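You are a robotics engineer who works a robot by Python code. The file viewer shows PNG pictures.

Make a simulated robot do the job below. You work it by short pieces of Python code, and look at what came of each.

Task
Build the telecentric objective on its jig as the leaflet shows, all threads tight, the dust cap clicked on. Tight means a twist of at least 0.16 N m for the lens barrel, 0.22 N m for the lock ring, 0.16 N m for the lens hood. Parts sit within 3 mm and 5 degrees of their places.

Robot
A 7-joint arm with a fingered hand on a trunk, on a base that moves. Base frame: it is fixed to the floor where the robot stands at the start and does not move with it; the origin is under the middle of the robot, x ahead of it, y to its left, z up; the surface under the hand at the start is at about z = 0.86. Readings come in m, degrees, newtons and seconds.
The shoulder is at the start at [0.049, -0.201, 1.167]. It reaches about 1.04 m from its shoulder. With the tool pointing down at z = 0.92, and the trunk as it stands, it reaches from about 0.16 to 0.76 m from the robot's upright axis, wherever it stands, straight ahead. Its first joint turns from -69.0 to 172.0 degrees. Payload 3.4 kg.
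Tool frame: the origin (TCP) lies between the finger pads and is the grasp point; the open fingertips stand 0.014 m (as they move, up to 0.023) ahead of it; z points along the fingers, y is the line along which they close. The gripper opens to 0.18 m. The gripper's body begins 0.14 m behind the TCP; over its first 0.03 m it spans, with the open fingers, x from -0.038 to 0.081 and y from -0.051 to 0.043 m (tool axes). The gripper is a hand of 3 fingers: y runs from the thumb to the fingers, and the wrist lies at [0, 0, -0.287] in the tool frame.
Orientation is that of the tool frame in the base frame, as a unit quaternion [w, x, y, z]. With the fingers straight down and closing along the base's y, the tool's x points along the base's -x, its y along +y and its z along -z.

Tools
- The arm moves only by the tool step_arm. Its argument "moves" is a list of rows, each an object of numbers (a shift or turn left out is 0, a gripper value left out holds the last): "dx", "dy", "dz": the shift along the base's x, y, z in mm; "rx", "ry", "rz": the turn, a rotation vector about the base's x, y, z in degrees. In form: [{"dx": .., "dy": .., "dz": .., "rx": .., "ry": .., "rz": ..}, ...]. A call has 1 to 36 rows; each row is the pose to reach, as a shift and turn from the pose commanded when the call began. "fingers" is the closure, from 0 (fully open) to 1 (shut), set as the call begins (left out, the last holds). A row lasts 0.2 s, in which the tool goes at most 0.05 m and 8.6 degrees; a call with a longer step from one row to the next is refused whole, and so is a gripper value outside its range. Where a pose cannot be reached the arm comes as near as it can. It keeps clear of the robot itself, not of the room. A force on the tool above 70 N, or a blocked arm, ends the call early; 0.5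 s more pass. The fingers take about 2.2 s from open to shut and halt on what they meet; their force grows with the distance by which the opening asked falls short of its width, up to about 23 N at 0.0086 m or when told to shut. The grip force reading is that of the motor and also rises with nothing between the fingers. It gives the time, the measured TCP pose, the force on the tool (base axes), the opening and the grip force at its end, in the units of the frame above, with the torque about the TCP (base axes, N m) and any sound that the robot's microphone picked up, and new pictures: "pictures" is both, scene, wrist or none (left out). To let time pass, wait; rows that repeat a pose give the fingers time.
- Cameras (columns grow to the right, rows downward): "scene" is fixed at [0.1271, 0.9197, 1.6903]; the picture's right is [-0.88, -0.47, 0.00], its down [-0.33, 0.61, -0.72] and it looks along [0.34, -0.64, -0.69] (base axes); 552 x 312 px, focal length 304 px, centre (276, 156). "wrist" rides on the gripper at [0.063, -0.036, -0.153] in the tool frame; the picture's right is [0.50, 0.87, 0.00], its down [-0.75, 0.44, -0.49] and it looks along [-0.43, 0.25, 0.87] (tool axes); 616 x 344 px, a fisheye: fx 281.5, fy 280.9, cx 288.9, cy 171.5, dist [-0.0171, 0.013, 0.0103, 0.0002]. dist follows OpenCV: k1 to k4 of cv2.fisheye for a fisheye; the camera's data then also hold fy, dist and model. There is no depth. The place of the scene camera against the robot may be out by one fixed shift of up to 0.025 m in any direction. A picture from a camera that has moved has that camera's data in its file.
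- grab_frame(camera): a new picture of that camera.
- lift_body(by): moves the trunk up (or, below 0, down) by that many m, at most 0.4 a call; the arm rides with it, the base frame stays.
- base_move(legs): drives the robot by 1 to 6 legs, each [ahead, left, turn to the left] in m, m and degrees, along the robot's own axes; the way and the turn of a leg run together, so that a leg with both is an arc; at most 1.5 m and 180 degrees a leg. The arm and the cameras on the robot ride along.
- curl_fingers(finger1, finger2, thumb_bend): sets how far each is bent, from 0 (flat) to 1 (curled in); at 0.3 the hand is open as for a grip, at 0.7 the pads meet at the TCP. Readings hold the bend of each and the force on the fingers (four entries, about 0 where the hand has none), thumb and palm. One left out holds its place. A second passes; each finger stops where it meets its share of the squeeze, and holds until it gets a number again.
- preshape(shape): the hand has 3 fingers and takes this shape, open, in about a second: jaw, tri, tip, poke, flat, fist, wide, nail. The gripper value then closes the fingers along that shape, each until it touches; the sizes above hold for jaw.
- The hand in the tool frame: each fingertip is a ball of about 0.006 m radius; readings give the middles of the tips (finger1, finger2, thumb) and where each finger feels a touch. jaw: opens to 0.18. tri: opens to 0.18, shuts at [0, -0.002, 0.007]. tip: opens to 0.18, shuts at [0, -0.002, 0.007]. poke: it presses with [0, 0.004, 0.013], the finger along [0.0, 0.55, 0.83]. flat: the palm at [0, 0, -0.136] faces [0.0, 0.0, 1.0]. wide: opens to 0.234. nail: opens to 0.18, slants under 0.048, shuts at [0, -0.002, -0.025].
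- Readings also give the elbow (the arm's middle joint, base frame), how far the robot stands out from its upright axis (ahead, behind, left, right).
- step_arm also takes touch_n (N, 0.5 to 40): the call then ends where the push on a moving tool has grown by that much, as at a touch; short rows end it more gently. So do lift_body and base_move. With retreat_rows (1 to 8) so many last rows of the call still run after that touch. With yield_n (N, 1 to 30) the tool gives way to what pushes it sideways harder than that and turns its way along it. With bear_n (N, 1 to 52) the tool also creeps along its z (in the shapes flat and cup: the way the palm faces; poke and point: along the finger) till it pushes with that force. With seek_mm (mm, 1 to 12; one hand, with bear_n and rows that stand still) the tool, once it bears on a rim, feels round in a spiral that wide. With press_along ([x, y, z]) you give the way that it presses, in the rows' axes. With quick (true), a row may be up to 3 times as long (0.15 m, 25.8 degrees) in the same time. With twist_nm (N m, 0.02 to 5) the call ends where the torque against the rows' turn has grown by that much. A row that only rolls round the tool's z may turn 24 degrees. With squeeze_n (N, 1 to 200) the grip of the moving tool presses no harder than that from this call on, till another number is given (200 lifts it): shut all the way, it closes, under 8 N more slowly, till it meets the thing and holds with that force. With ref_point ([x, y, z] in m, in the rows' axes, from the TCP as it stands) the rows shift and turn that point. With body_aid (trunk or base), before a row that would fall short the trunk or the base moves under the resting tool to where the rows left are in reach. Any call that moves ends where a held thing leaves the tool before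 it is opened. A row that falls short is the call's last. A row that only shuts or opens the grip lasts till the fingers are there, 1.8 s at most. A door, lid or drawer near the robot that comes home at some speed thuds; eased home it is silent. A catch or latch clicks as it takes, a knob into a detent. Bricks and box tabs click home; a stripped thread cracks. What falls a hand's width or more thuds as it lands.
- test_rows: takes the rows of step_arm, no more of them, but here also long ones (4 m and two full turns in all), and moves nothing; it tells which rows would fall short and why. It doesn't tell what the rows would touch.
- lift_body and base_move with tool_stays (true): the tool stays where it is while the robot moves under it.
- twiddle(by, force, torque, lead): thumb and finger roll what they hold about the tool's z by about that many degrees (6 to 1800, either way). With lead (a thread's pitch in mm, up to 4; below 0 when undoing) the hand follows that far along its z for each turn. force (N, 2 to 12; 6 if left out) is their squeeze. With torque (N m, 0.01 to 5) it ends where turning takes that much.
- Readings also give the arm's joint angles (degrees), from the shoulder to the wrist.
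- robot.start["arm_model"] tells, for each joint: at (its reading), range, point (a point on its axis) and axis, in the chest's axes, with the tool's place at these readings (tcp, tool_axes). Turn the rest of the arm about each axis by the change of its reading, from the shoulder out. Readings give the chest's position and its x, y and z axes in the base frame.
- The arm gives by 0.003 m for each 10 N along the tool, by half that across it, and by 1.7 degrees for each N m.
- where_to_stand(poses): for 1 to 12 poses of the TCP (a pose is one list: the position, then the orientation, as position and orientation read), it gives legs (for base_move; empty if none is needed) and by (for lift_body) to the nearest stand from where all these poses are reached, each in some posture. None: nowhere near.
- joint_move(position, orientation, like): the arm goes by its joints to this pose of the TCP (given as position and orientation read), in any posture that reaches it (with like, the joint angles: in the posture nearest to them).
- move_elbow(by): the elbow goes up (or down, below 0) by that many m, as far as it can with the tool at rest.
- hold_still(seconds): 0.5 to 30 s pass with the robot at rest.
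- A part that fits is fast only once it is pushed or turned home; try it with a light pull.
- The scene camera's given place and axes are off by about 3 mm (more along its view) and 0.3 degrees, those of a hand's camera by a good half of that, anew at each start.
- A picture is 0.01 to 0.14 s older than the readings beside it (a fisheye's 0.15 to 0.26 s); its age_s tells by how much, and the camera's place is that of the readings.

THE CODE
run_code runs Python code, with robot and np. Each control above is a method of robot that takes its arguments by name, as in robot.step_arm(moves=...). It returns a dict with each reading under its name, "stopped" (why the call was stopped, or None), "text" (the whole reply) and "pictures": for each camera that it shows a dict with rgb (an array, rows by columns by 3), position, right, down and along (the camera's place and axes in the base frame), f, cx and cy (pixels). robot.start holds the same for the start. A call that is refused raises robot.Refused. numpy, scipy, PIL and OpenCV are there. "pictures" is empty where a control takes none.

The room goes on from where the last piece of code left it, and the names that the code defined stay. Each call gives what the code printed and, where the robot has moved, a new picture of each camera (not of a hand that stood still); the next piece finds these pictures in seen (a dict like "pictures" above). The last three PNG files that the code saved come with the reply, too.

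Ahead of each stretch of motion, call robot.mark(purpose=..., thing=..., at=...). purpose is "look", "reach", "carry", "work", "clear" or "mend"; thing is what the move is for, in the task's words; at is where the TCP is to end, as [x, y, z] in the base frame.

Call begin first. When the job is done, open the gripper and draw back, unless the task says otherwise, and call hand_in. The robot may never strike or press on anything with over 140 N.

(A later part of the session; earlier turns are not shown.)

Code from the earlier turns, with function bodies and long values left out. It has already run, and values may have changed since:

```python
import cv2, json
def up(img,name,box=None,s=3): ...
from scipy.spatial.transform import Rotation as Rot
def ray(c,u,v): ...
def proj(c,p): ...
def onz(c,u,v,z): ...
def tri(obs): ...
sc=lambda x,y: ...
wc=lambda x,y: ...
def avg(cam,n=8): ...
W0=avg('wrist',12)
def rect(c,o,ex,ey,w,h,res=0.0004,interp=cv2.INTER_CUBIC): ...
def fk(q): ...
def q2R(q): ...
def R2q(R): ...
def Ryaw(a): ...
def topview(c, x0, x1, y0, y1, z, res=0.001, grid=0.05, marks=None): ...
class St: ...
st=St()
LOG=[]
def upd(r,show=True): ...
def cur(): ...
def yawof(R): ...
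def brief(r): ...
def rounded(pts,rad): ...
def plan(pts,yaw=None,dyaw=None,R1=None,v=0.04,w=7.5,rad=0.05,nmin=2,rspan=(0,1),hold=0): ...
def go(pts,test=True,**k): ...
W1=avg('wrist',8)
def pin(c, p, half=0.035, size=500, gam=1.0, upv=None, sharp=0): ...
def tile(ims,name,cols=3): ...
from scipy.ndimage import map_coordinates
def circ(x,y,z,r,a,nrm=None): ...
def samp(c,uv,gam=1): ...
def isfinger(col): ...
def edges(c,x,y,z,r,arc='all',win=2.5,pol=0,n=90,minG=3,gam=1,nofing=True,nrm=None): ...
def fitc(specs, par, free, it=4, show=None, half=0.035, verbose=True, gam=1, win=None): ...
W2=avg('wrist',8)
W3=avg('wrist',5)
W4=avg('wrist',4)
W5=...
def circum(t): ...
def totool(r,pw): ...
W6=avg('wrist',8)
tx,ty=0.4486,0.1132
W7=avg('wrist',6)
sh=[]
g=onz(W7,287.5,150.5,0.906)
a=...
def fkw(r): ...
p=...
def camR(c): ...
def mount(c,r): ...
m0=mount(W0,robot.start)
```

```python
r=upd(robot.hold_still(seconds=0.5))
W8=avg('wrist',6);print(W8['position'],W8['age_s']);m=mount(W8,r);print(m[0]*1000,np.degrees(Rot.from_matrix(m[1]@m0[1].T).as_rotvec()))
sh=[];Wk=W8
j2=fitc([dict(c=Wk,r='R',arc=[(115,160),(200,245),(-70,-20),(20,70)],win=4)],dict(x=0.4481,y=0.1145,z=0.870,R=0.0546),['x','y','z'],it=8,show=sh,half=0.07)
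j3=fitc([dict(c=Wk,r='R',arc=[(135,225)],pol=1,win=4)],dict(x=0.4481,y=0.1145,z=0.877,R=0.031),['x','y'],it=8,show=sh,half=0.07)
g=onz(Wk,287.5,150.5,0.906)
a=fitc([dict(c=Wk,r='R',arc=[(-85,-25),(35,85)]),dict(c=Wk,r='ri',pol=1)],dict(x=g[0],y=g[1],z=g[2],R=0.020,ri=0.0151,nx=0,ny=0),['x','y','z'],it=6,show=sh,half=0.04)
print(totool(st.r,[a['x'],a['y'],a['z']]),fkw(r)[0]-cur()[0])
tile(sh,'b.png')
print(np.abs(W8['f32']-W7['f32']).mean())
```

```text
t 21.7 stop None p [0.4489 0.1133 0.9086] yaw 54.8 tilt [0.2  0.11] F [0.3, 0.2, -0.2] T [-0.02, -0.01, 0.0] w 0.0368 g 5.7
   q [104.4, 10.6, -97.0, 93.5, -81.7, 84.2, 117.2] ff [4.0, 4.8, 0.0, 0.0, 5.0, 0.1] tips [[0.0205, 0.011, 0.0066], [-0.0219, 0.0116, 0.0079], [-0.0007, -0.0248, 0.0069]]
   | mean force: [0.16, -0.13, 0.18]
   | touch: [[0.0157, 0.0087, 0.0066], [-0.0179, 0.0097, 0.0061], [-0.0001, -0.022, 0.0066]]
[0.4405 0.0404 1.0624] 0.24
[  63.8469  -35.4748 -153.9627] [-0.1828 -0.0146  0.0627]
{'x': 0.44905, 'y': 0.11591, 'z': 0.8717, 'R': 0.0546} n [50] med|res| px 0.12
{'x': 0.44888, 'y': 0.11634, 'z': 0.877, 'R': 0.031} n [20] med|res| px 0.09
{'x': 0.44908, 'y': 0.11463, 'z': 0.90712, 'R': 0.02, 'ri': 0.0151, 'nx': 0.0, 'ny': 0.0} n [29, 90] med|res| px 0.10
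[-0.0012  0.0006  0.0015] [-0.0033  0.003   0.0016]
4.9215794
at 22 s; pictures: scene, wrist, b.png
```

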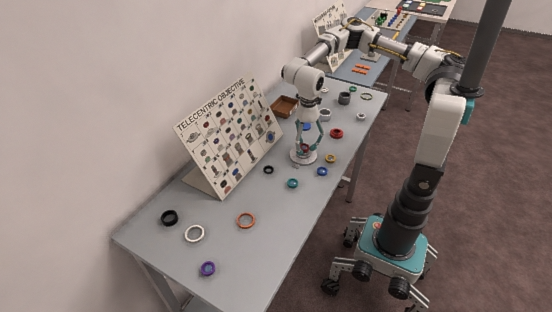

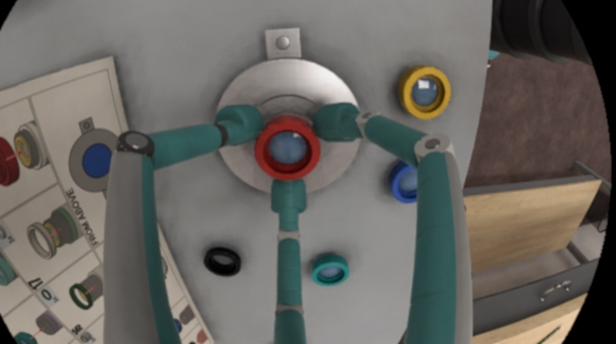

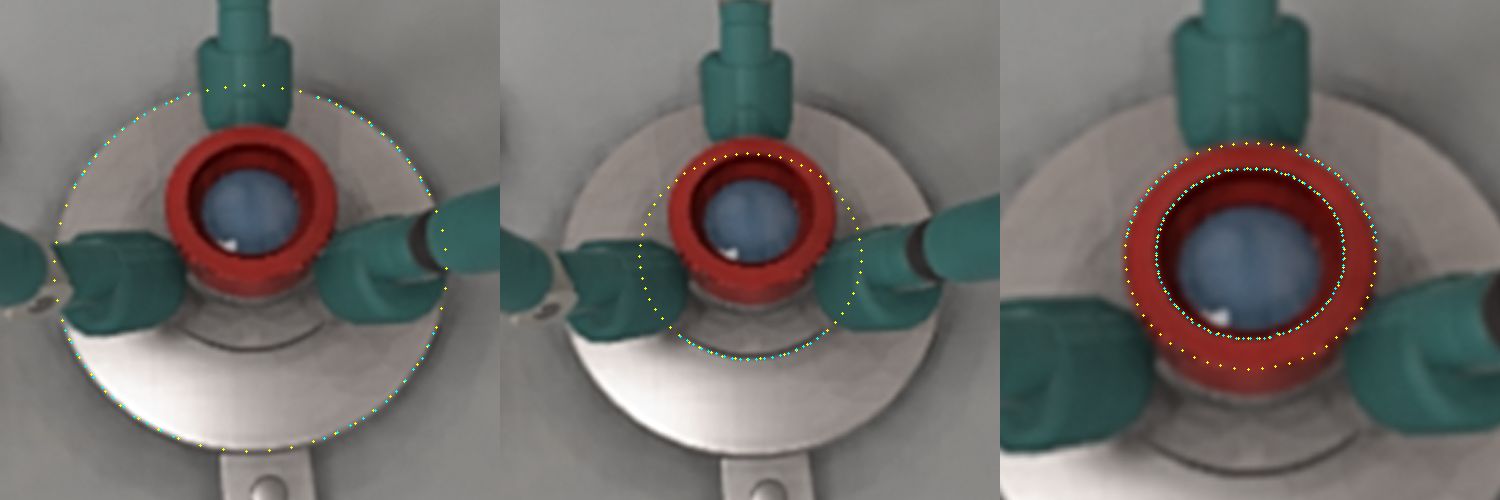

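```python
def rel(steps,**k):
    rows=[dict(dx=float(s[0]),dy=float(s[1]),dz=float(s[2]),**({'rz':float(s[3])} if len(s)>3 else {})) for s in steps]
    return upd(robot.step_arm(moves=rows,**k))
r=rel([(-0.6,1.3,0.2)]+[(-0.6,1.3,-d) for d in (1,2.2,3.4,4.6,5.8,7)],touch_n=3.5)
W9=avg('wrist',6)
sh=[];Wk=W9
j2=fitc([dict(c=Wk,r='R',arc=[(115,160),(200,245),(-70,-20),(20,70)],win=4)],dict(x=0.4481,y=0.1145,z=0.870,R=0.055),['x','y','z'],it=8,show=sh,half=0.07)
j3=fitc([dict(c=Wk,r='R',arc=[(135,225)],pol=1,win=4)],dict(x=0.4481,y=0.1145,z=0.877,R=0.031),['x','y'],it=8,show=sh,half=0.07)
g=onz(Wk,287.5,150.5,0.903)
a=fitc([dict(c=Wk,r='R',arc=[(-85,-25),(35,85)]),dict(c=Wk,r='ri',pol=1)],dict(x=g[0],y=g[1],z=g[2],R=0.020,ri=0.0151,nx=0,ny=0),['x','y','z'],it=6,show=sh,half=0.04)
tile(sh,'b.png');print(Wk['position'])
```

```text
t 23.5 stop stopped in row 6: the force on the tool changed by as much as was asked; the commanded pose now lies on the row's line, as far along as the tool got p [0.4475 0.1148 0.9057] yaw 54.8 tilt [0.2  0.11] F [1.3, 1.7, 0.0] T [0.0, 0.0, 0.01] w 0.0372 g 8.0
   q [104.3, 10.4, -97.0, 93.5, -81.8, 84.0, 117.3] ff [6.3, 7.7, 0.1, 0.0, 8.0, 0.1] tips [[0.0193, 0.011, 0.0069], [-0.0219, 0.0116, 0.0079], [-0.0007, -0.0248, 0.0069]]
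   | touch: [[0.0165, 0.0089, 0.0071], [-0.0192, 0.0085, 0.0064], [-0.0007, -0.0215, 0.0069]]
   | joints allow a turn about the tool's z of: [80.0, -290.0]
   | stopped in row 6: the force on the tool changed by as much as was asked; the commanded pose now lies on the row's line, as far along as the tool got
{'x': 0.44948, 'y': 0.11724, 'z': 0.86814, 'R': 0.055} n [49] med|res| px 0.11
{'x': 0.44924, 'y': 0.11666, 'z': 0.877, 'R': 0.031} n [22] med|res| px 0.10
{'x': 0.44908, 'y': 0.11842, 'z': 0.90281, 'R': 0.02, 'ri': 0.0151, 'nx': 0.0, 'ny': 0.0} n [29, 90] med|res| px 0.19
[0.4401 0.0429 1.0582]
at 23 s; pictures: scene, wrist, b.png
```

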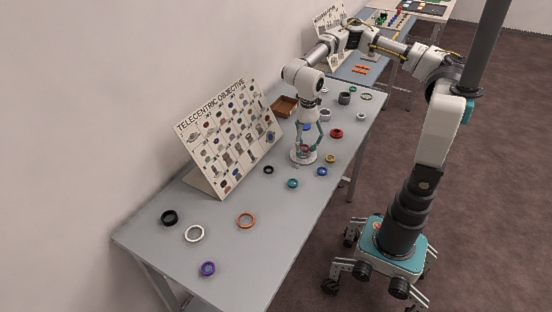

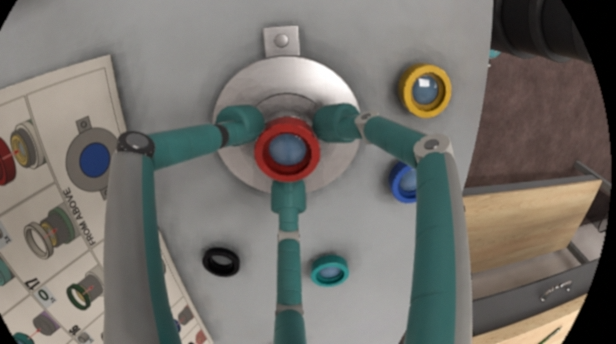

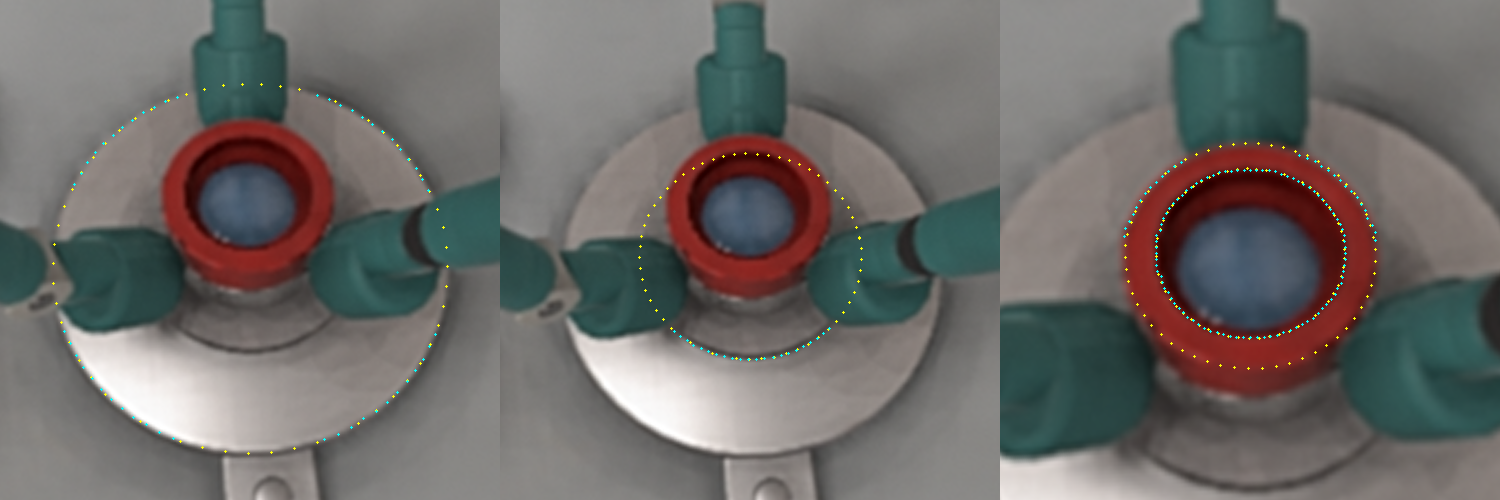

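```python
sh=[]
for Wk,z in ((W8,0.907),(W9,0.903)):
    g=onz(Wk,287.5,150.5,z)
    sp=[dict(c=Wk,r='R',arc=[(-85,-25),(35,85)]),dict(c=Wk,r='ri',pol=1)]
    a=fitc(sp,dict(x=g[0],y=g[1],z=g[2],R=0.020,ri=0.0151,nx=0,ny=0),['x','y','z'],it=5,verbose=False)
    a=fitc(sp,a,['x','y','z','nx','ny'],it=5)
    sh.append(pin(Wk,(0.449,0.116,0.895),0.035,size=700,sharp=1.5,gam=0.8)[0])
S3=avg('scene',6)
sh.append(pin(S3,(0.447,0.108,0.9),0.07,size=700,sharp=0.5)[0])
tile(sh,'b.png',2)
```

```text
{'x': 0.44906, 'y': 0.11455, 'z': 0.90731, 'R': 0.02, 'ri': 0.0151, 'nx': -0.00515, 'ny': 0.00484} n [29, 90] med|res| px 0.10
{'x': 0.44909, 'y': 0.11785, 'z': 0.90403, 'R': 0.02, 'ri': 0.0151, 'nx': 0.03003, 'ny': 0.03148} n [29, 90] med|res| px 0.10
at 23 s; pictures: b.png
```

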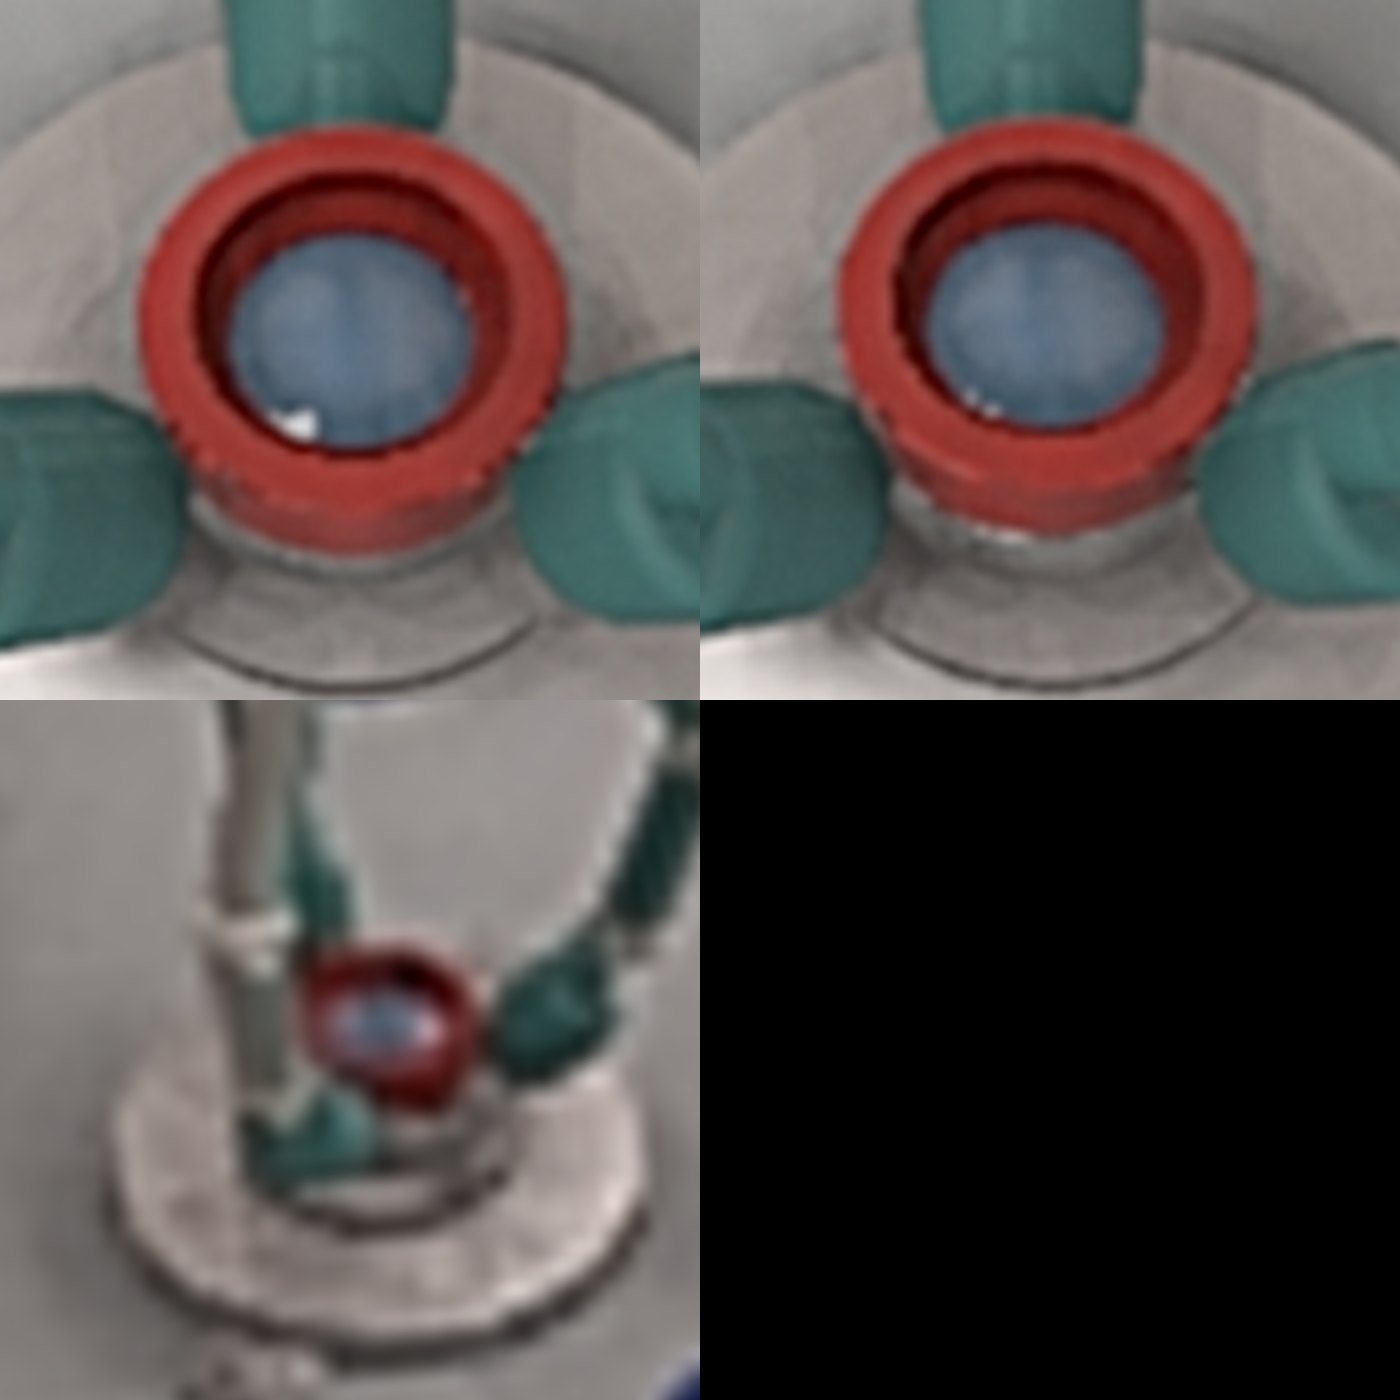

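```python
robot.mark(purpose='work',thing='red lens',at=[0.4485,0.1152,0.904])
r=rel([(0.4,0.5,0)]*5,bear_n=4)
def lensfit(Wk,z,show=None,tilt=True):
    g=onz(Wk,287.5,150.5,z)
    sp=[dict(c=Wk,r='R',arc=[(-85,-25),(35,85)]),dict(c=Wk,r='ri',pol=1)]
    a=fitc(sp,dict(x=g[0],y=g[1],z=g[2],R=0.020,ri=0.0151,nx=0,ny=0),['x','y','z'],it=5,verbose=False)
    return fitc(sp,a,['x','y','z']+(['nx','ny'] if tilt else []),it=5,show=show)
def jigfit(Wk,show=None):
    return fitc([dict(c=Wk,r='R',arc=[(115,160),(200,245),(-70,-20),(20,70)],win=4)],dict(x=0.4485,y=0.1155,z=0.870,R=0.055),['x','y','z'],it=8,show=show,half=0.07)
W10=avg('wrist',6);sh=[]
lensfit(W10,0.902,sh);jigfit(W10,sh);print(W10['position'])
sh.append(pin(W10,(0.449,0.116,0.895),0.035,size=500,sharp=1.5,gam=0.8)[0])
tile(sh,'b.png')
```

```text
t 25.0 stop None p [0.4483 0.1154 0.9031] yaw 54.8 tilt [0.2  0.11] F [2.0, 0.6, 2.5] T [0.04, -0.01, -0.01] w 0.0378 g 7.9
   q [104.1, 10.4, -97.2, 93.3, -82.1, 83.9, 117.2] ff [5.8, 7.7, 0.1, 0.1, 7.7, 0.1] tips [[0.0193, 0.011, 0.0069], [-0.0217, 0.0118, 0.0069], [0.0001, -0.0235, 0.0075]]
   | mean force: [1.61, 0.96, 2.09]
   | touch: [[0.015, 0.009, 0.0076], [-0.0183, 0.01, 0.0061], [-0.0001, -0.0213, 0.0073]]
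   | joints allow a turn about the tool's z of: [80.0, -290.0]
{'x': 0.45032, 'y': 0.11687, 'z': 0.90397, 'R': 0.02, 'ri': 0.0151, 'nx': 0.06753, 'ny': 0.02673} n [29, 90] med|res| px 0.11
{'x': 0.44997, 'y': 0.11589, 'z': 0.86896, 'R': 0.055} n [50] med|res| px 0.15
[0.4414 0.042  1.0579]
at 25 s; pictures: scene, wrist, b.png
```

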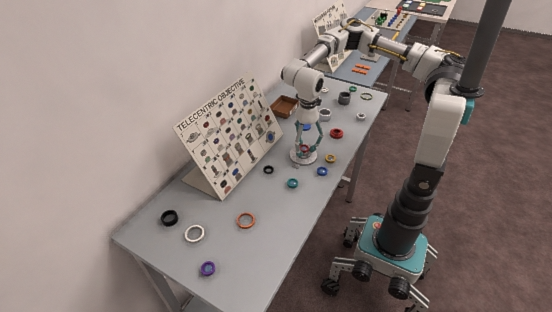

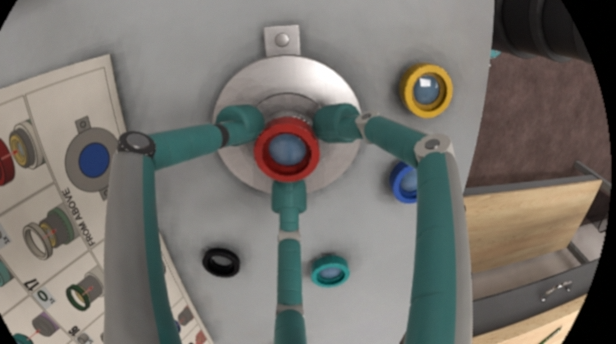

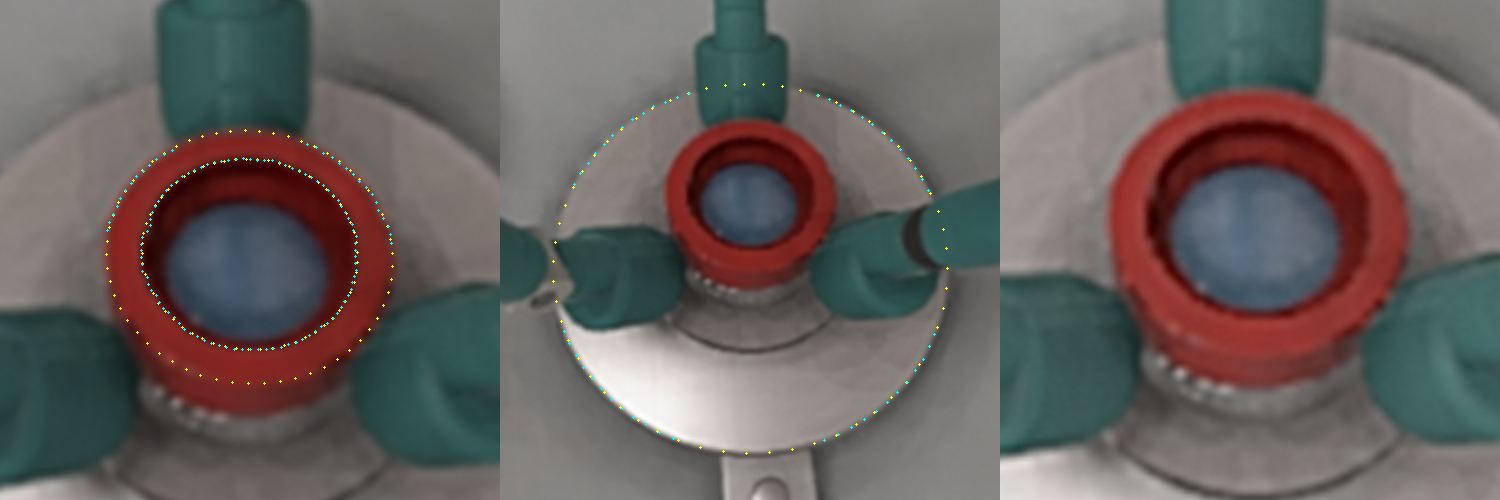

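```python
robot.mark(purpose='clear',thing='red lens',at=[0.4485,0.1152,0.93])
r=rel([(0,0,0),(0,0,0),(0,0,1),(0,0,6),(0,0,16),(0,0,28)],fingers=0.69)
W11=avg('wrist',6);sh=[]
g=onz(W11,288,130,0.902);print(g)
sp=[dict(c=W11,r='R',arc='far'),dict(c=W11,r='ri',pol=1)]
a=fitc(sp,dict(x=0.449,y=0.116,z=0.902,R=0.020,ri=0.0151,nx=0,ny=0),['x','y','z'],it=6,win=4)
a=fitc(sp,a,['x','y','z','nx','ny'],it=5,show=sh)
jigfit(W11,sh);print(W11['position'])
sh.append(pin(W11,(0.449,0.116,0.895),0.035,size=500,sharp=1.5,gam=0.8)[0])
tile(sh,'b.png')
```

```text
t 27.6 stop None p [0.4477 0.1146 0.9309] yaw 54.8 tilt [0.15 0.21] F [-0.7, 0.0, -0.1] T [-0.01, -0.02, 0.02] w 0.0564 g 0.0
   q [106.0, 10.5, -95.5, 93.0, -80.0, 85.9, 116.8] ff [0.1, 0.0, 0.0, 0.1, 0.0, 0.1] tips [[0.0302, 0.017, 0.0073], [-0.0311, 0.0172, 0.0069], [0.0005, -0.0335, 0.0074]]
   | joints allow a turn about the tool's z of: [90.0, -290.0]
[0.4493 0.1128 0.902 ]
{'x': 0.45089, 'y': 0.11608, 'z': 0.90731, 'R': 0.02, 'ri': 0.0151, 'nx': 0.0, 'ny': 0.0} n [43, 90] med|res| px 0.10
{'x': 0.45086, 'y': 0.11584, 'z': 0.90798, 'R': 0.02, 'ri': 0.0151, 'nx': 0.00028, 'ny': 0.01708} n [43, 90] med|res| px 0.10
{'x': 0.45143, 'y': 0.11575, 'z': 0.87376, 'R': 0.055} n [49] med|res| px 0.10
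[0.4417 0.0417 1.0857]
at 28 s; pictures: scene, wrist, b.png
```

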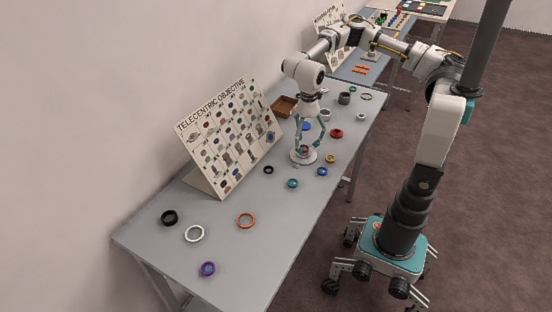

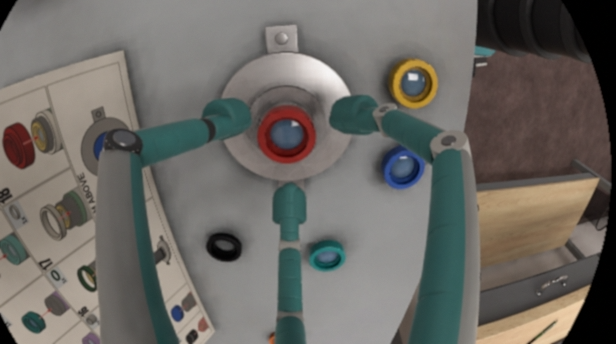

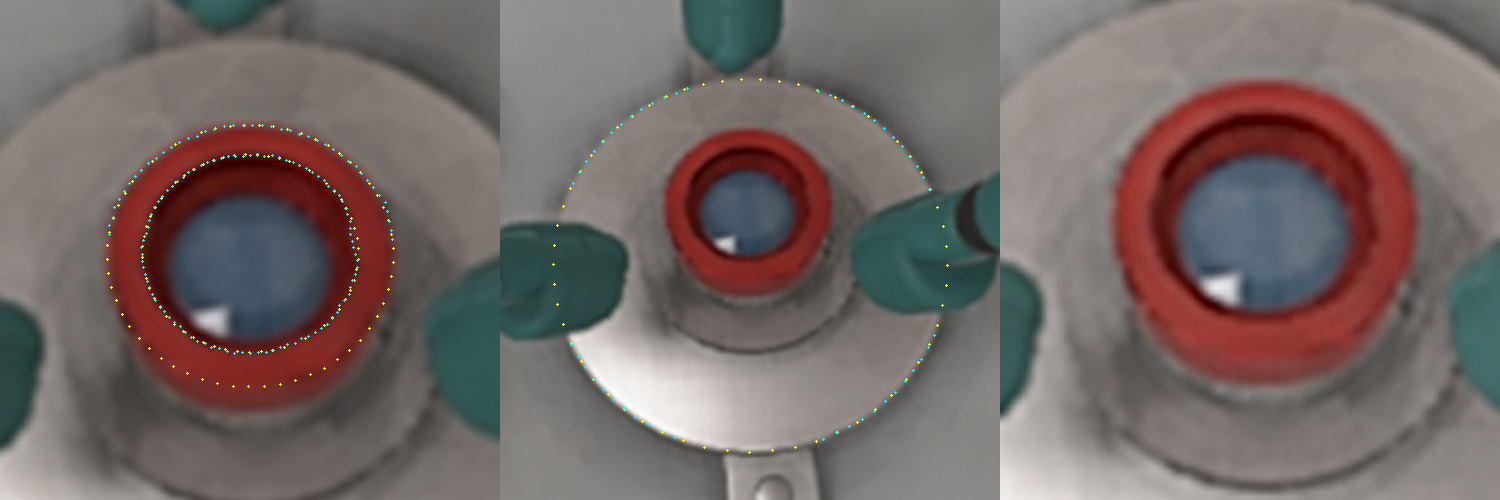

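```python
sh=[]
def cylfit(cams,x,y,z,R=0.020,zb=0.864,show=None,free=('x','y','z'),gam=0.5,half=0.035,win=3):
    sp=[]
    for c in cams:
        sp+= [dict(c=c,r='R',arc='far',gam=1),dict(c=c,r='R',z='zb',arc=[(115,245)],gam=1)]
    return fitc(sp,dict(x=x,y=y,z=z,R=R,zb=zb),list(free),it=7,show=show,gam=gam,half=half,win=win)
cylfit([W8],0.527,0.249,0.870,show=sh)
cylfit([W0],0.527,0.249,0.870,show=sh)
cylfit([W2],0.643,-0.266,0.870,show=sh)
cylfit([W0],0.643,-0.266,0.870,show=sh)
cylfit([W8],0.418,0.268,0.872,show=sh)
cylfit([W8],0.343,0.088,0.872,show=sh)
cylfit([W11],0.345,0.16,0.872,show=sh)
cylfit([W4],0.316,-0.238,0.88,show=sh)
tile(sh,'a.png',4)
```

```text
{'x': 0.53143, 'y': 0.25396, 'z': 0.86982, 'R': 0.02, 'zb': 0.864} n [43, 33] med|res| px 0.10
{'x': 0.53007, 'y': 0.25246, 'z': 0.86688, 'R': 0.02, 'zb': 0.864} n [43, 33] med|res| px 0.10
{'x': 0.64533, 'y': -0.26704, 'z': 0.87054, 'R': 0.02, 'zb': 0.864} n [32, 24] med|res| px 0.01
{'x': 0.64378, 'y': -0.26867, 'z': 0.86697, 'R': 0.02, 'zb': 0.864} n [43, 33] med|res| px 0.12
{'x': 0.4233, 'y': 0.26933, 'z': 0.87048, 'R': 0.02, 'zb': 0.864} n [12, 22] med|res| px 0.19
{'x': 0.34401, 'y': 0.08995, 'z': 0.87505, 'R': 0.02, 'zb': 0.864} n [43, 33] med|res| px 0.10
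{'x': 0.34428, 'y': 0.15928, 'z': 0.8721, 'R': 0.02, 'zb': 0.864} n [22, 8] med|res| px 0.35
{'x': 0.31925, 'y': -0.23548, 'z': 0.88037, 'R': 0.02, 'zb': 0.864} n [28, 16] med|res| px 0.29
at 28 s; pictures: a.png
```

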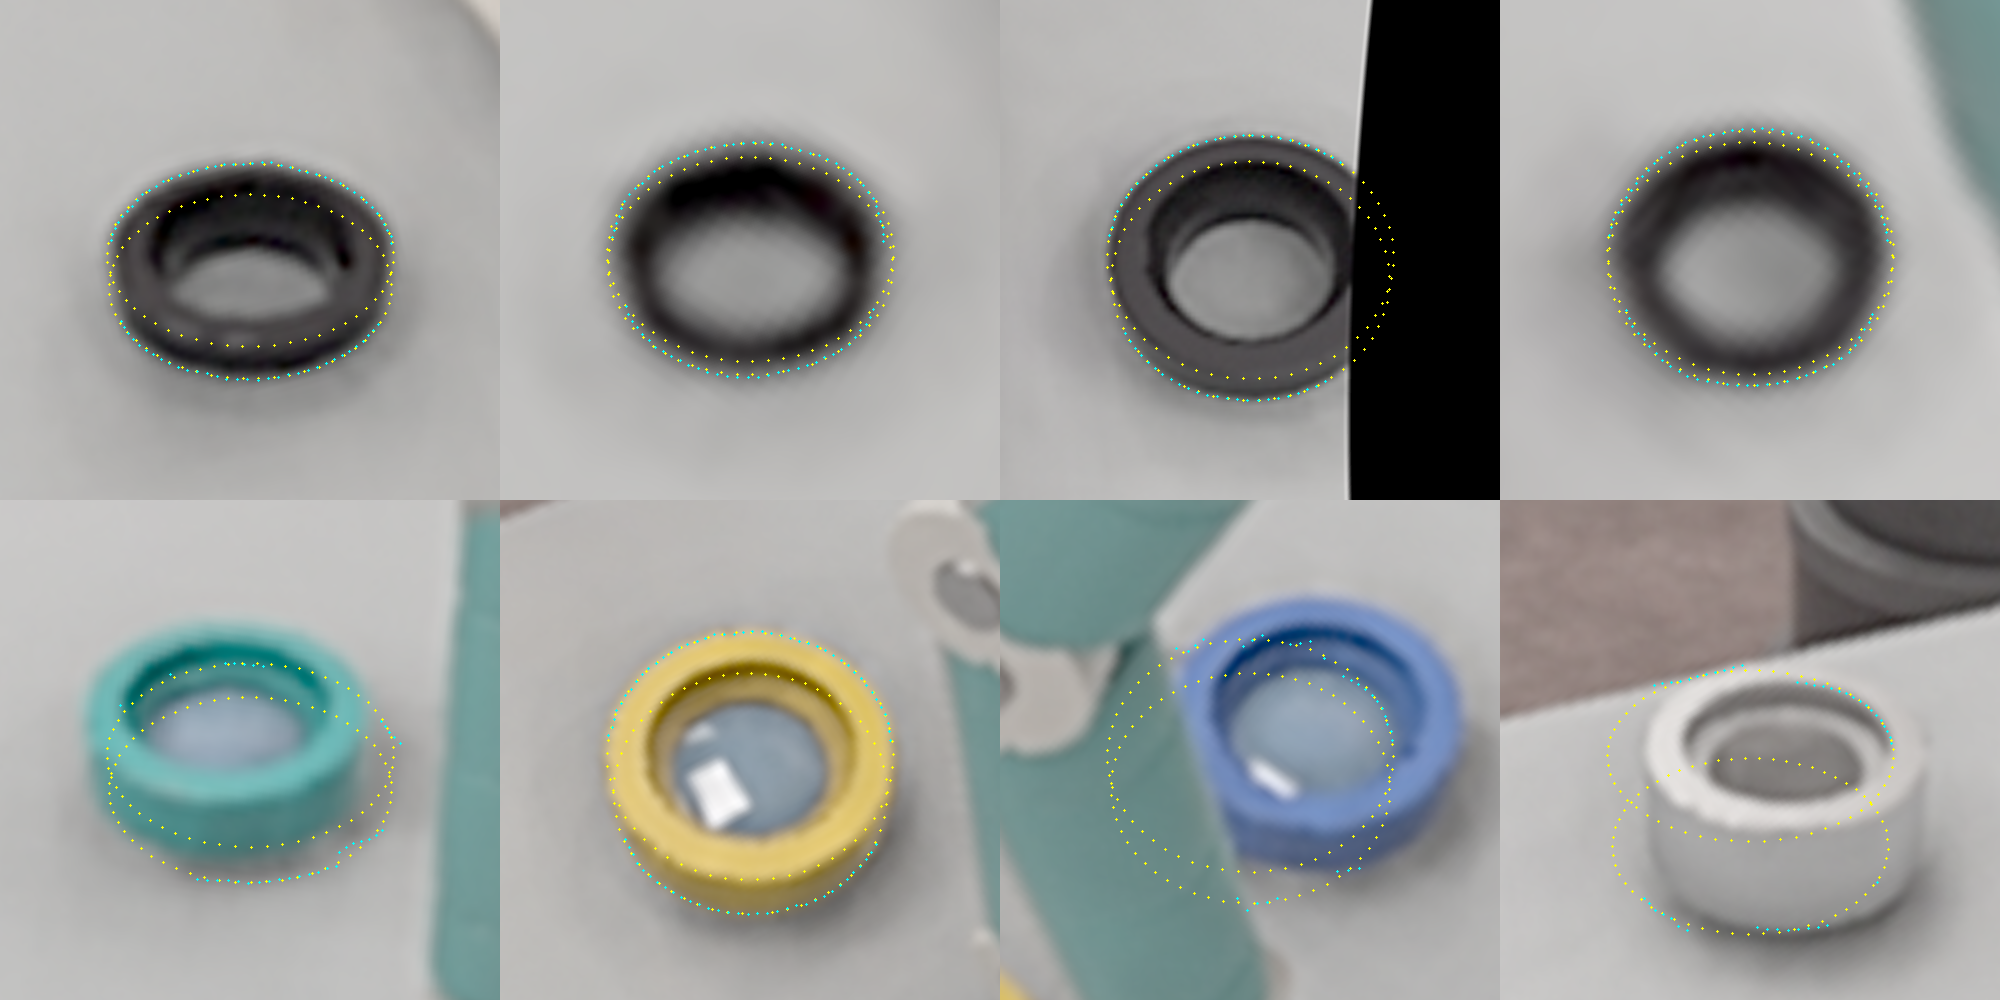

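```python
MP=np.array([0.0636,-0.0359,-0.1540]);MR=Rot.from_rotvec(np.radians([-0.16,0.03,0.01])).as_matrix()@m0[1]
def toolof(c):
    R=camR(c)@MR.T; return c['position']-R@MP,R
def intool(c,a):
    p,R=toolof(c); return R.T@(np.array([a['x'],a['y'],a['z']])-p)
for Wk,z in((W5,.873),(W6,.953),(W8,.907)):
    a=lensfit(Wk,z,tilt=False);print(intool(Wk,a)*1000)
def gridinit(c,x,y,z,rs,span=0.012,step=0.0008):
    # coarse search for the centre: strongest edges on the given circles
    best=None;a0=np.arctan2(y-c['position'][1],x-c['position'][0])
    f=c['f32'];g=np.sqrt(sum(cv2.Sobel(f[...,k],cv2.CV_32F,1,0)**2+cv2.Sobel(f[...,k],cv2.CV_32F,0,1)**2 for k in range(3)));g=np.sqrt(g)
    pts=np.concatenate([circ(0,0,z+dz,r,a0+np.radians(np.arange(lo,hi,6))) for r,dz,lo,hi in rs])
    d=np.arange(-span,span+1e-9,step);X,Y=np.meshgrid(x+d,y+d);O=np.stack([X,Y,0*X],-1).reshape(-1,1,3)
    uv=proj(c,O+pts[None]);s=map_coordinates(g,[uv[...,1],uv[...,0]],order=1).mean(1);k=s.argmax();return O[k,0,0],O[k,0,1]
def cellfit(c,x,y,z,h=0.008,show=None,held=False,freez=True,tilt=False,span=0.012,gam=1,inner=True,half=0.035):
    x,y=gridinit(c,x,y,z,[(0.020,0,-85,85),(0.020,-h,120,240)]+([(0.0151,0,0,360)] if inner else []),span)
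    sp=[dict(c=c,r='R',arc=[(-85,-25),(35,85)] if held else 'far',gam=gam)]
    if inner: sp.append(dict(c=c,r='ri',pol=1,gam=gam,minG=2))
    a=fitc(sp,dict(x=x,y=y,z=z,R=0.020,ri=0.0151,nx=0,ny=0),['x','y']+(['z'] if freez else []),it=5,verbose=not tilt,show=None if tilt else show,gam=gam,half=half)
    if tilt: a=fitc(sp,a,['x','y','z','nx','ny'],it=4,show=show,gam=gam,half=half)
    return a
robot.mark(purpose='reach',thing='black spacer',at=[0.645,-0.267,0.875])
p=cur()[0]
r=go([(p[0],p[1],0.975),(0.645,-0.267,0.975),(0.645,-0.267,0.897)],yaw=20,rad=0.06,hold=2)
W=avg('wrist',6);sh=[]
a=cellfit(W,0.645,-0.267,0.870,0.006,sh,gam=0.5);print(intool(W,a)*1000,toolof(W)[0])
tile(sh,'a.png')
```

```text
{'x': 0.51025, 'y': -0.24169, 'z': 0.8736, 'R': 0.02, 'ri': 0.0151, 'nx': 0.0, 'ny': 0.0} n [29, 90] med|res| px 0.10
[-0.9977  0.6778  1.7562]
{'x': 0.44543, 'y': 0.11462, 'z': 0.95349, 'R': 0.02, 'ri': 0.0151, 'nx': 0.0, 'ny': 0.0} n [29, 90] med|res| px 0.10
[-1.0127  0.451   1.6273]
{'x': 0.44908, 'y': 0.11462, 'z': 0.90714, 'R': 0.02, 'ri': 0.0151, 'nx': 0.0, 'ny': 0.0} n [29, 90] med|res| px 0.10
[-1.2715  0.1932  1.4955]
test(21 rows): every row is in reach
fingertips at the last pose, as now bent (base frame): [[0.611, -0.261, 0.89], [0.668, -0.241, 0.89], [0.657, -0.299, 0.89]]
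t 31.8 stop None p [ 0.6469 -0.2675  0.8969] yaw 19.8 tilt [ 0.04 -0.23] F [0.1, 0.4, 0.4] T [0.03, 0.04, 0.0] w 0.0565 g 0.1
   q [101.8, 45.2, -98.6, 72.3, -84.9, 87.7, 96.8] ff [0.0, 0.0, 0.0, 0.0, 0.0, 0.1] tips [[0.0302, 0.017, 0.0073], [-0.0311, 0.0172, 0.0069], [0.0005, -0.0335, 0.0074]]
   | mean force: [0.22, 0.32, -0.54]
   | joints allow a turn about the tool's z of: [70.0, -260.0]
{'x': 0.64614, 'y': -0.26427, 'z': 0.86553, 'R': 0.02, 'ri': 0.0151, 'nx': 0.0, 'ny': 0.0} n [43, 86] med|res| px 0.20
[-0.8473  3.4993 31.7994] [ 0.6466 -0.2677  0.8973]
at 32 s; pictures: scene, wrist, a.png
```

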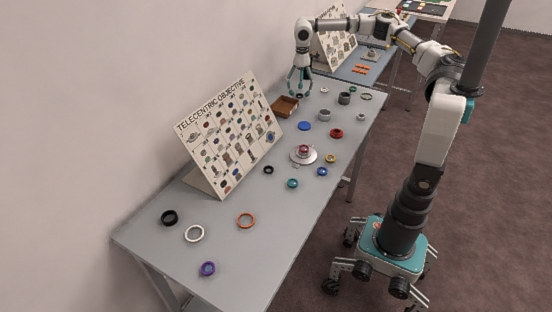

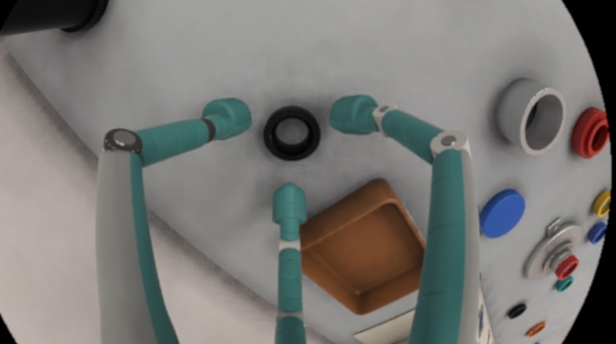

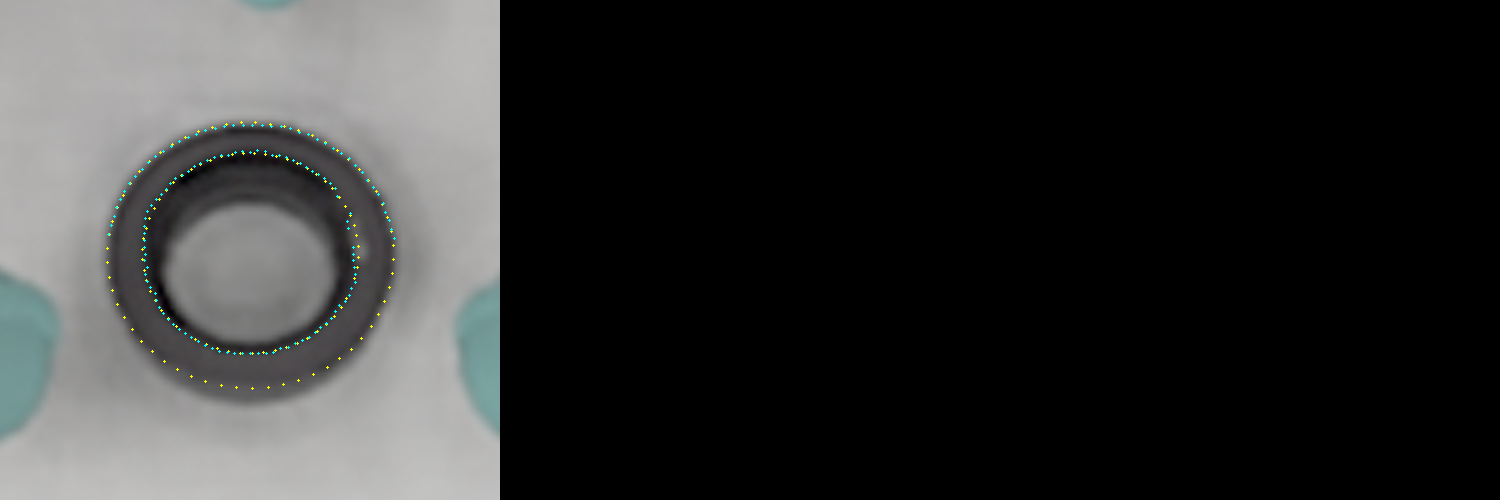

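```python
for gm in (1,1.6,2.2):
    fitc([dict(c=W,r='R',arc='far',gam=gm,minG=0.3),dict(c=W,r='R',z=lambda p:p['z']-0.006,arc=[(115,245)],gam=gm,minG=0.3),dict(c=W,r='ri',pol=1,gam=gm,minG=0.1)],dict(x=a['x'],y=a['y'],z=0.867,R=0.02,ri=0.015),['x','y','z','ri'],it=6)
G=np.array([-0.0008,0.0005,0])
def corr(c,a):
    # base-axes shift (mm) that brings the grip's middle over the fitted centre
    t=intool(c,a)-G; t[2]=0; R=Ryaw(yawof(toolof(c)[1])); return (R@t)[:2]*1000
def znow(c): return 0.5*(toolof(c)[0][2]+cur()[0][2])
def descend(d,dz,step=5,lead=2,**k):
    n=max(int(np.ceil(abs(dz)/step)),lead+1)
    return rel([(d[0]*min(1,(i+1)/lead),d[1]*min(1,(i+1)/lead),dz*(i+1)/n) for i in range(n)],**k)
a=cellfit(W,0.645,-0.267,0.870,0.006,None,freez=False);d=corr(W,a);print(d)
r=descend(d,(0.8742-znow(W))*1000,touch_n=3)
r=upd(robot.step_arm(moves=[{}],fingers=1.0,squeeze_n=6))
Wg=avg('wrist',6);sh=[];p=toolof(Wg)[0]
a=cellfit(Wg,p[0],p[1],0.870,0.006,sh,held=True,freez=False,span=0.004);print(intool(Wg,a)*1000,p)
sh.append(pin(Wg,(p[0],p[1],0.87),0.035,gam=0.5,sharp=1)[0]);tile(sh,'a.png')
```

```text
{'x': 0.64565, 'y': -0.26489, 'z': 0.86764, 'R': 0.02, 'ri': 0.01513} n [43, 33, 86] med|res| px 0.20
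{'x': 0.6451, 'y': -0.26552, 'z': 0.86986, 'R': 0.02, 'ri': 0.01509} n [43, 33, 87] med|res| px 0.21
{'x': 0.64469, 'y': -0.26602, 'z': 0.87153, 'R': 0.02, 'ri': 0.01506} n [43, 33, 87] med|res| px 0.22
{'x': 0.64504, 'y': -0.26563, 'z': 0.87, 'R': 0.02, 'ri': 0.0151, 'nx': 0.0, 'ny': 0.0} n [43, 85] med|res| px 0.31
[-2.0811  1.456 ]
t 33.4 stop None p [ 0.6433 -0.2655  0.874 ] yaw 19.8 tilt [ 0.02 -0.11] F [-0.1, 1.4, 1.9] T [-0.02, 0.06, 0.04] w 0.0565 g 0.0
   q [100.9, 45.3, -100.6, 73.1, -84.7, 85.0, 97.3] ff [1.9, 0.0, 0.0, 0.0, 0.1, 0.0] tips [[0.0302, 0.017, 0.0073], [-0.0311, 0.0172, 0.0069], [0.0005, -0.0335, 0.0074]]
   | touch: [[0.0296, 0.0179, 0.0139], -, -]
   | joints allow a turn about the tool's z of: [70.0, -260.0]
t 34.9 stop None p [ 0.6433 -0.2654  0.8739] yaw 19.8 tilt [-0.09 -0.13] F [-0.5, 0.0, 1.8] T [0.05, 0.04, -0.01] w 0.036 g 6.6
   q [100.9, 45.3, -100.6, 73.0, -84.7, 85.0, 97.2] ff [5.6, 4.6, 0.1, 0.0, 4.4, 0.1] tips [[0.0223, 0.0129, 0.0064], [-0.0202, 0.0118, 0.0065], [0.0, -0.0219, 0.0066]]
   | mean force: [-0.7, 0.02, 2.24]
   | touch: [[0.0199, 0.0121, 0.0093], [-0.0172, 0.0103, 0.0085], [-0.0003, -0.0181, 0.0066]]
   | joints allow a turn about the tool's z of: [70.0, -260.0]
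{'x': 0.64058, 'y': -0.26525, 'z': 0.87, 'R': 0.02, 'ri': 0.0151, 'nx': 0.0, 'ny': 0.0} n [28, 85] med|res| px 0.10
[2.0958 2.085  4.5439] [ 0.6433 -0.2665  0.8745]
at 35 s; pictures: scene, wrist, a.png
```

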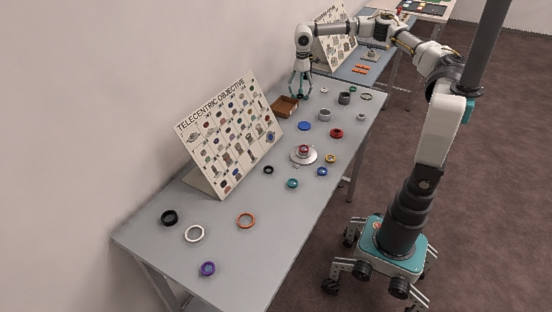

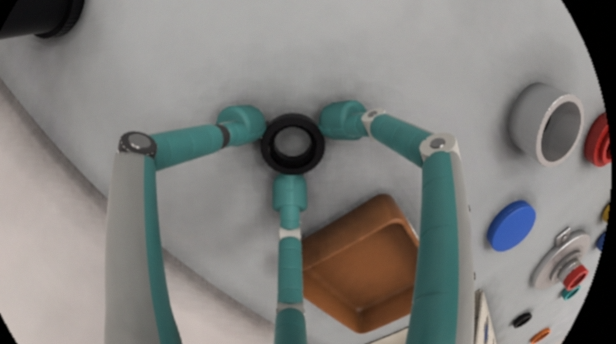

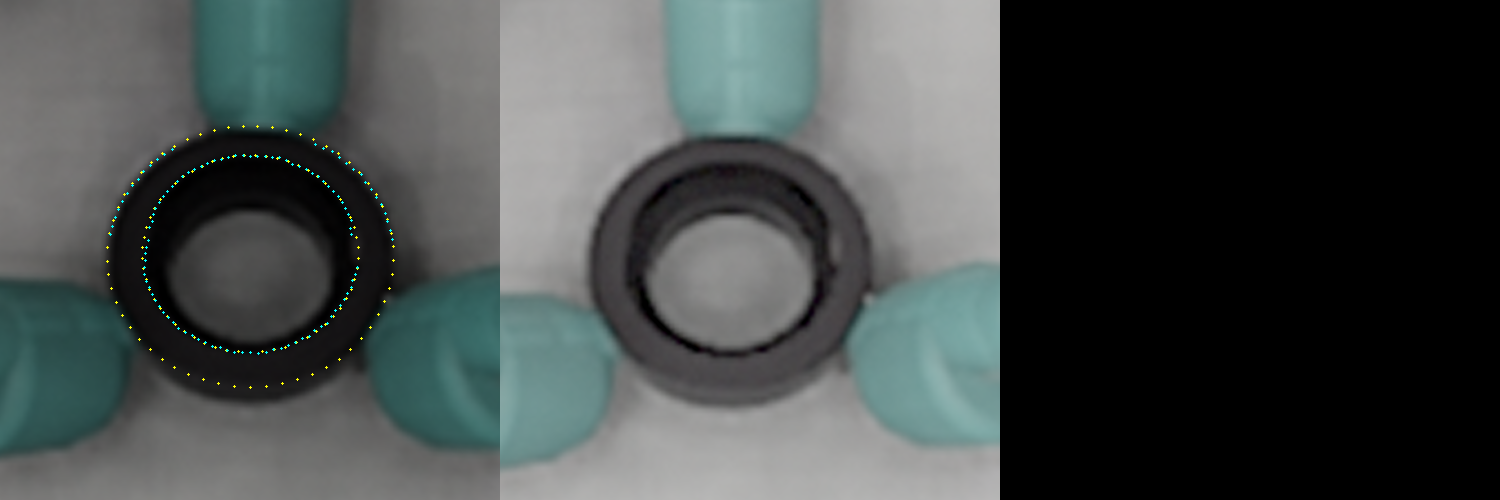

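```python
JX,JY=0.4485,0.1150
robot.mark(purpose='carry',thing='black spacer',at=[JX,JY,0.915])
p=cur()[0]
r=go([(p[0],p[1],0.985),(JX,JY,0.985),(JX,JY,0.936)],yaw=55,rad=0.06,hold=2,test=False)
W=avg('wrist',8);sh=[];p=toolof(W)[0];print(p)
a=cellfit(W,p[0],p[1],p[2]-0.0045,0.006,sh,held=True,freez=False,span=0.004);print(intool(W,a)*1000,circum(r['fingertips']))
a2=cellfit(W,p[0],p[1],p[2]-0.0045,0.006,sh,held=True,tilt=True,span=0.004)
j=jigfit(W,sh)
sh.append(pin(W,(JX,JY,0.904),0.035,gam=0.7,sharp=1)[0]);tile(sh,'a.png',4)
```

```text
t 39.5 stop None p [0.4482 0.1149 0.9372] yaw 54.9 tilt [0. 0.] F [-0.5, 0.8, -0.9] T [0.02, -0.02, 0.0] w 0.0353 g 6.0
   q [106.7, 10.5, -95.0, 92.9, -79.2, 86.5, 116.6] ff [4.9, 4.7, 0.0, 0.0, 5.2, 0.0] tips [[0.0223, 0.0129, 0.0064], [-0.0202, 0.0118, 0.0065], [0.0, -0.0219, 0.0066]]
   | mean force: [-0.12, 0.02, -0.1]
   | touch: [[0.018, 0.0107, 0.0067], [-0.0169, 0.0099, 0.0069], [0.0, -0.0181, 0.0073]]
   | joints allow a turn about the tool's z of: [60.0, -280.0]
[0.4489 0.1156 0.9369]
{'x': 0.44549, 'y': 0.11597, 'z': 0.93244, 'R': 0.02, 'ri': 0.0151, 'nx': 0.0, 'ny': 0.0} n [28, 78] med|res| px 0.20
[1.6511 2.9791 4.506 ] (array([0.0013, 0.0018]), np.float64(0.02373401102392703))
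{'x': 0.44556, 'y': 0.11655, 'z': 0.9311, 'R': 0.02, 'ri': 0.0151, 'nx': 0.00755, 'ny': -0.0281} n [28, 80] med|res| px 0.20
{'x': 0.45027, 'y': 0.11643, 'z': 0.86869, 'R': 0.055} n [42] med|res| px 0.10
at 40 s; pictures: scene, wrist, a.png
```

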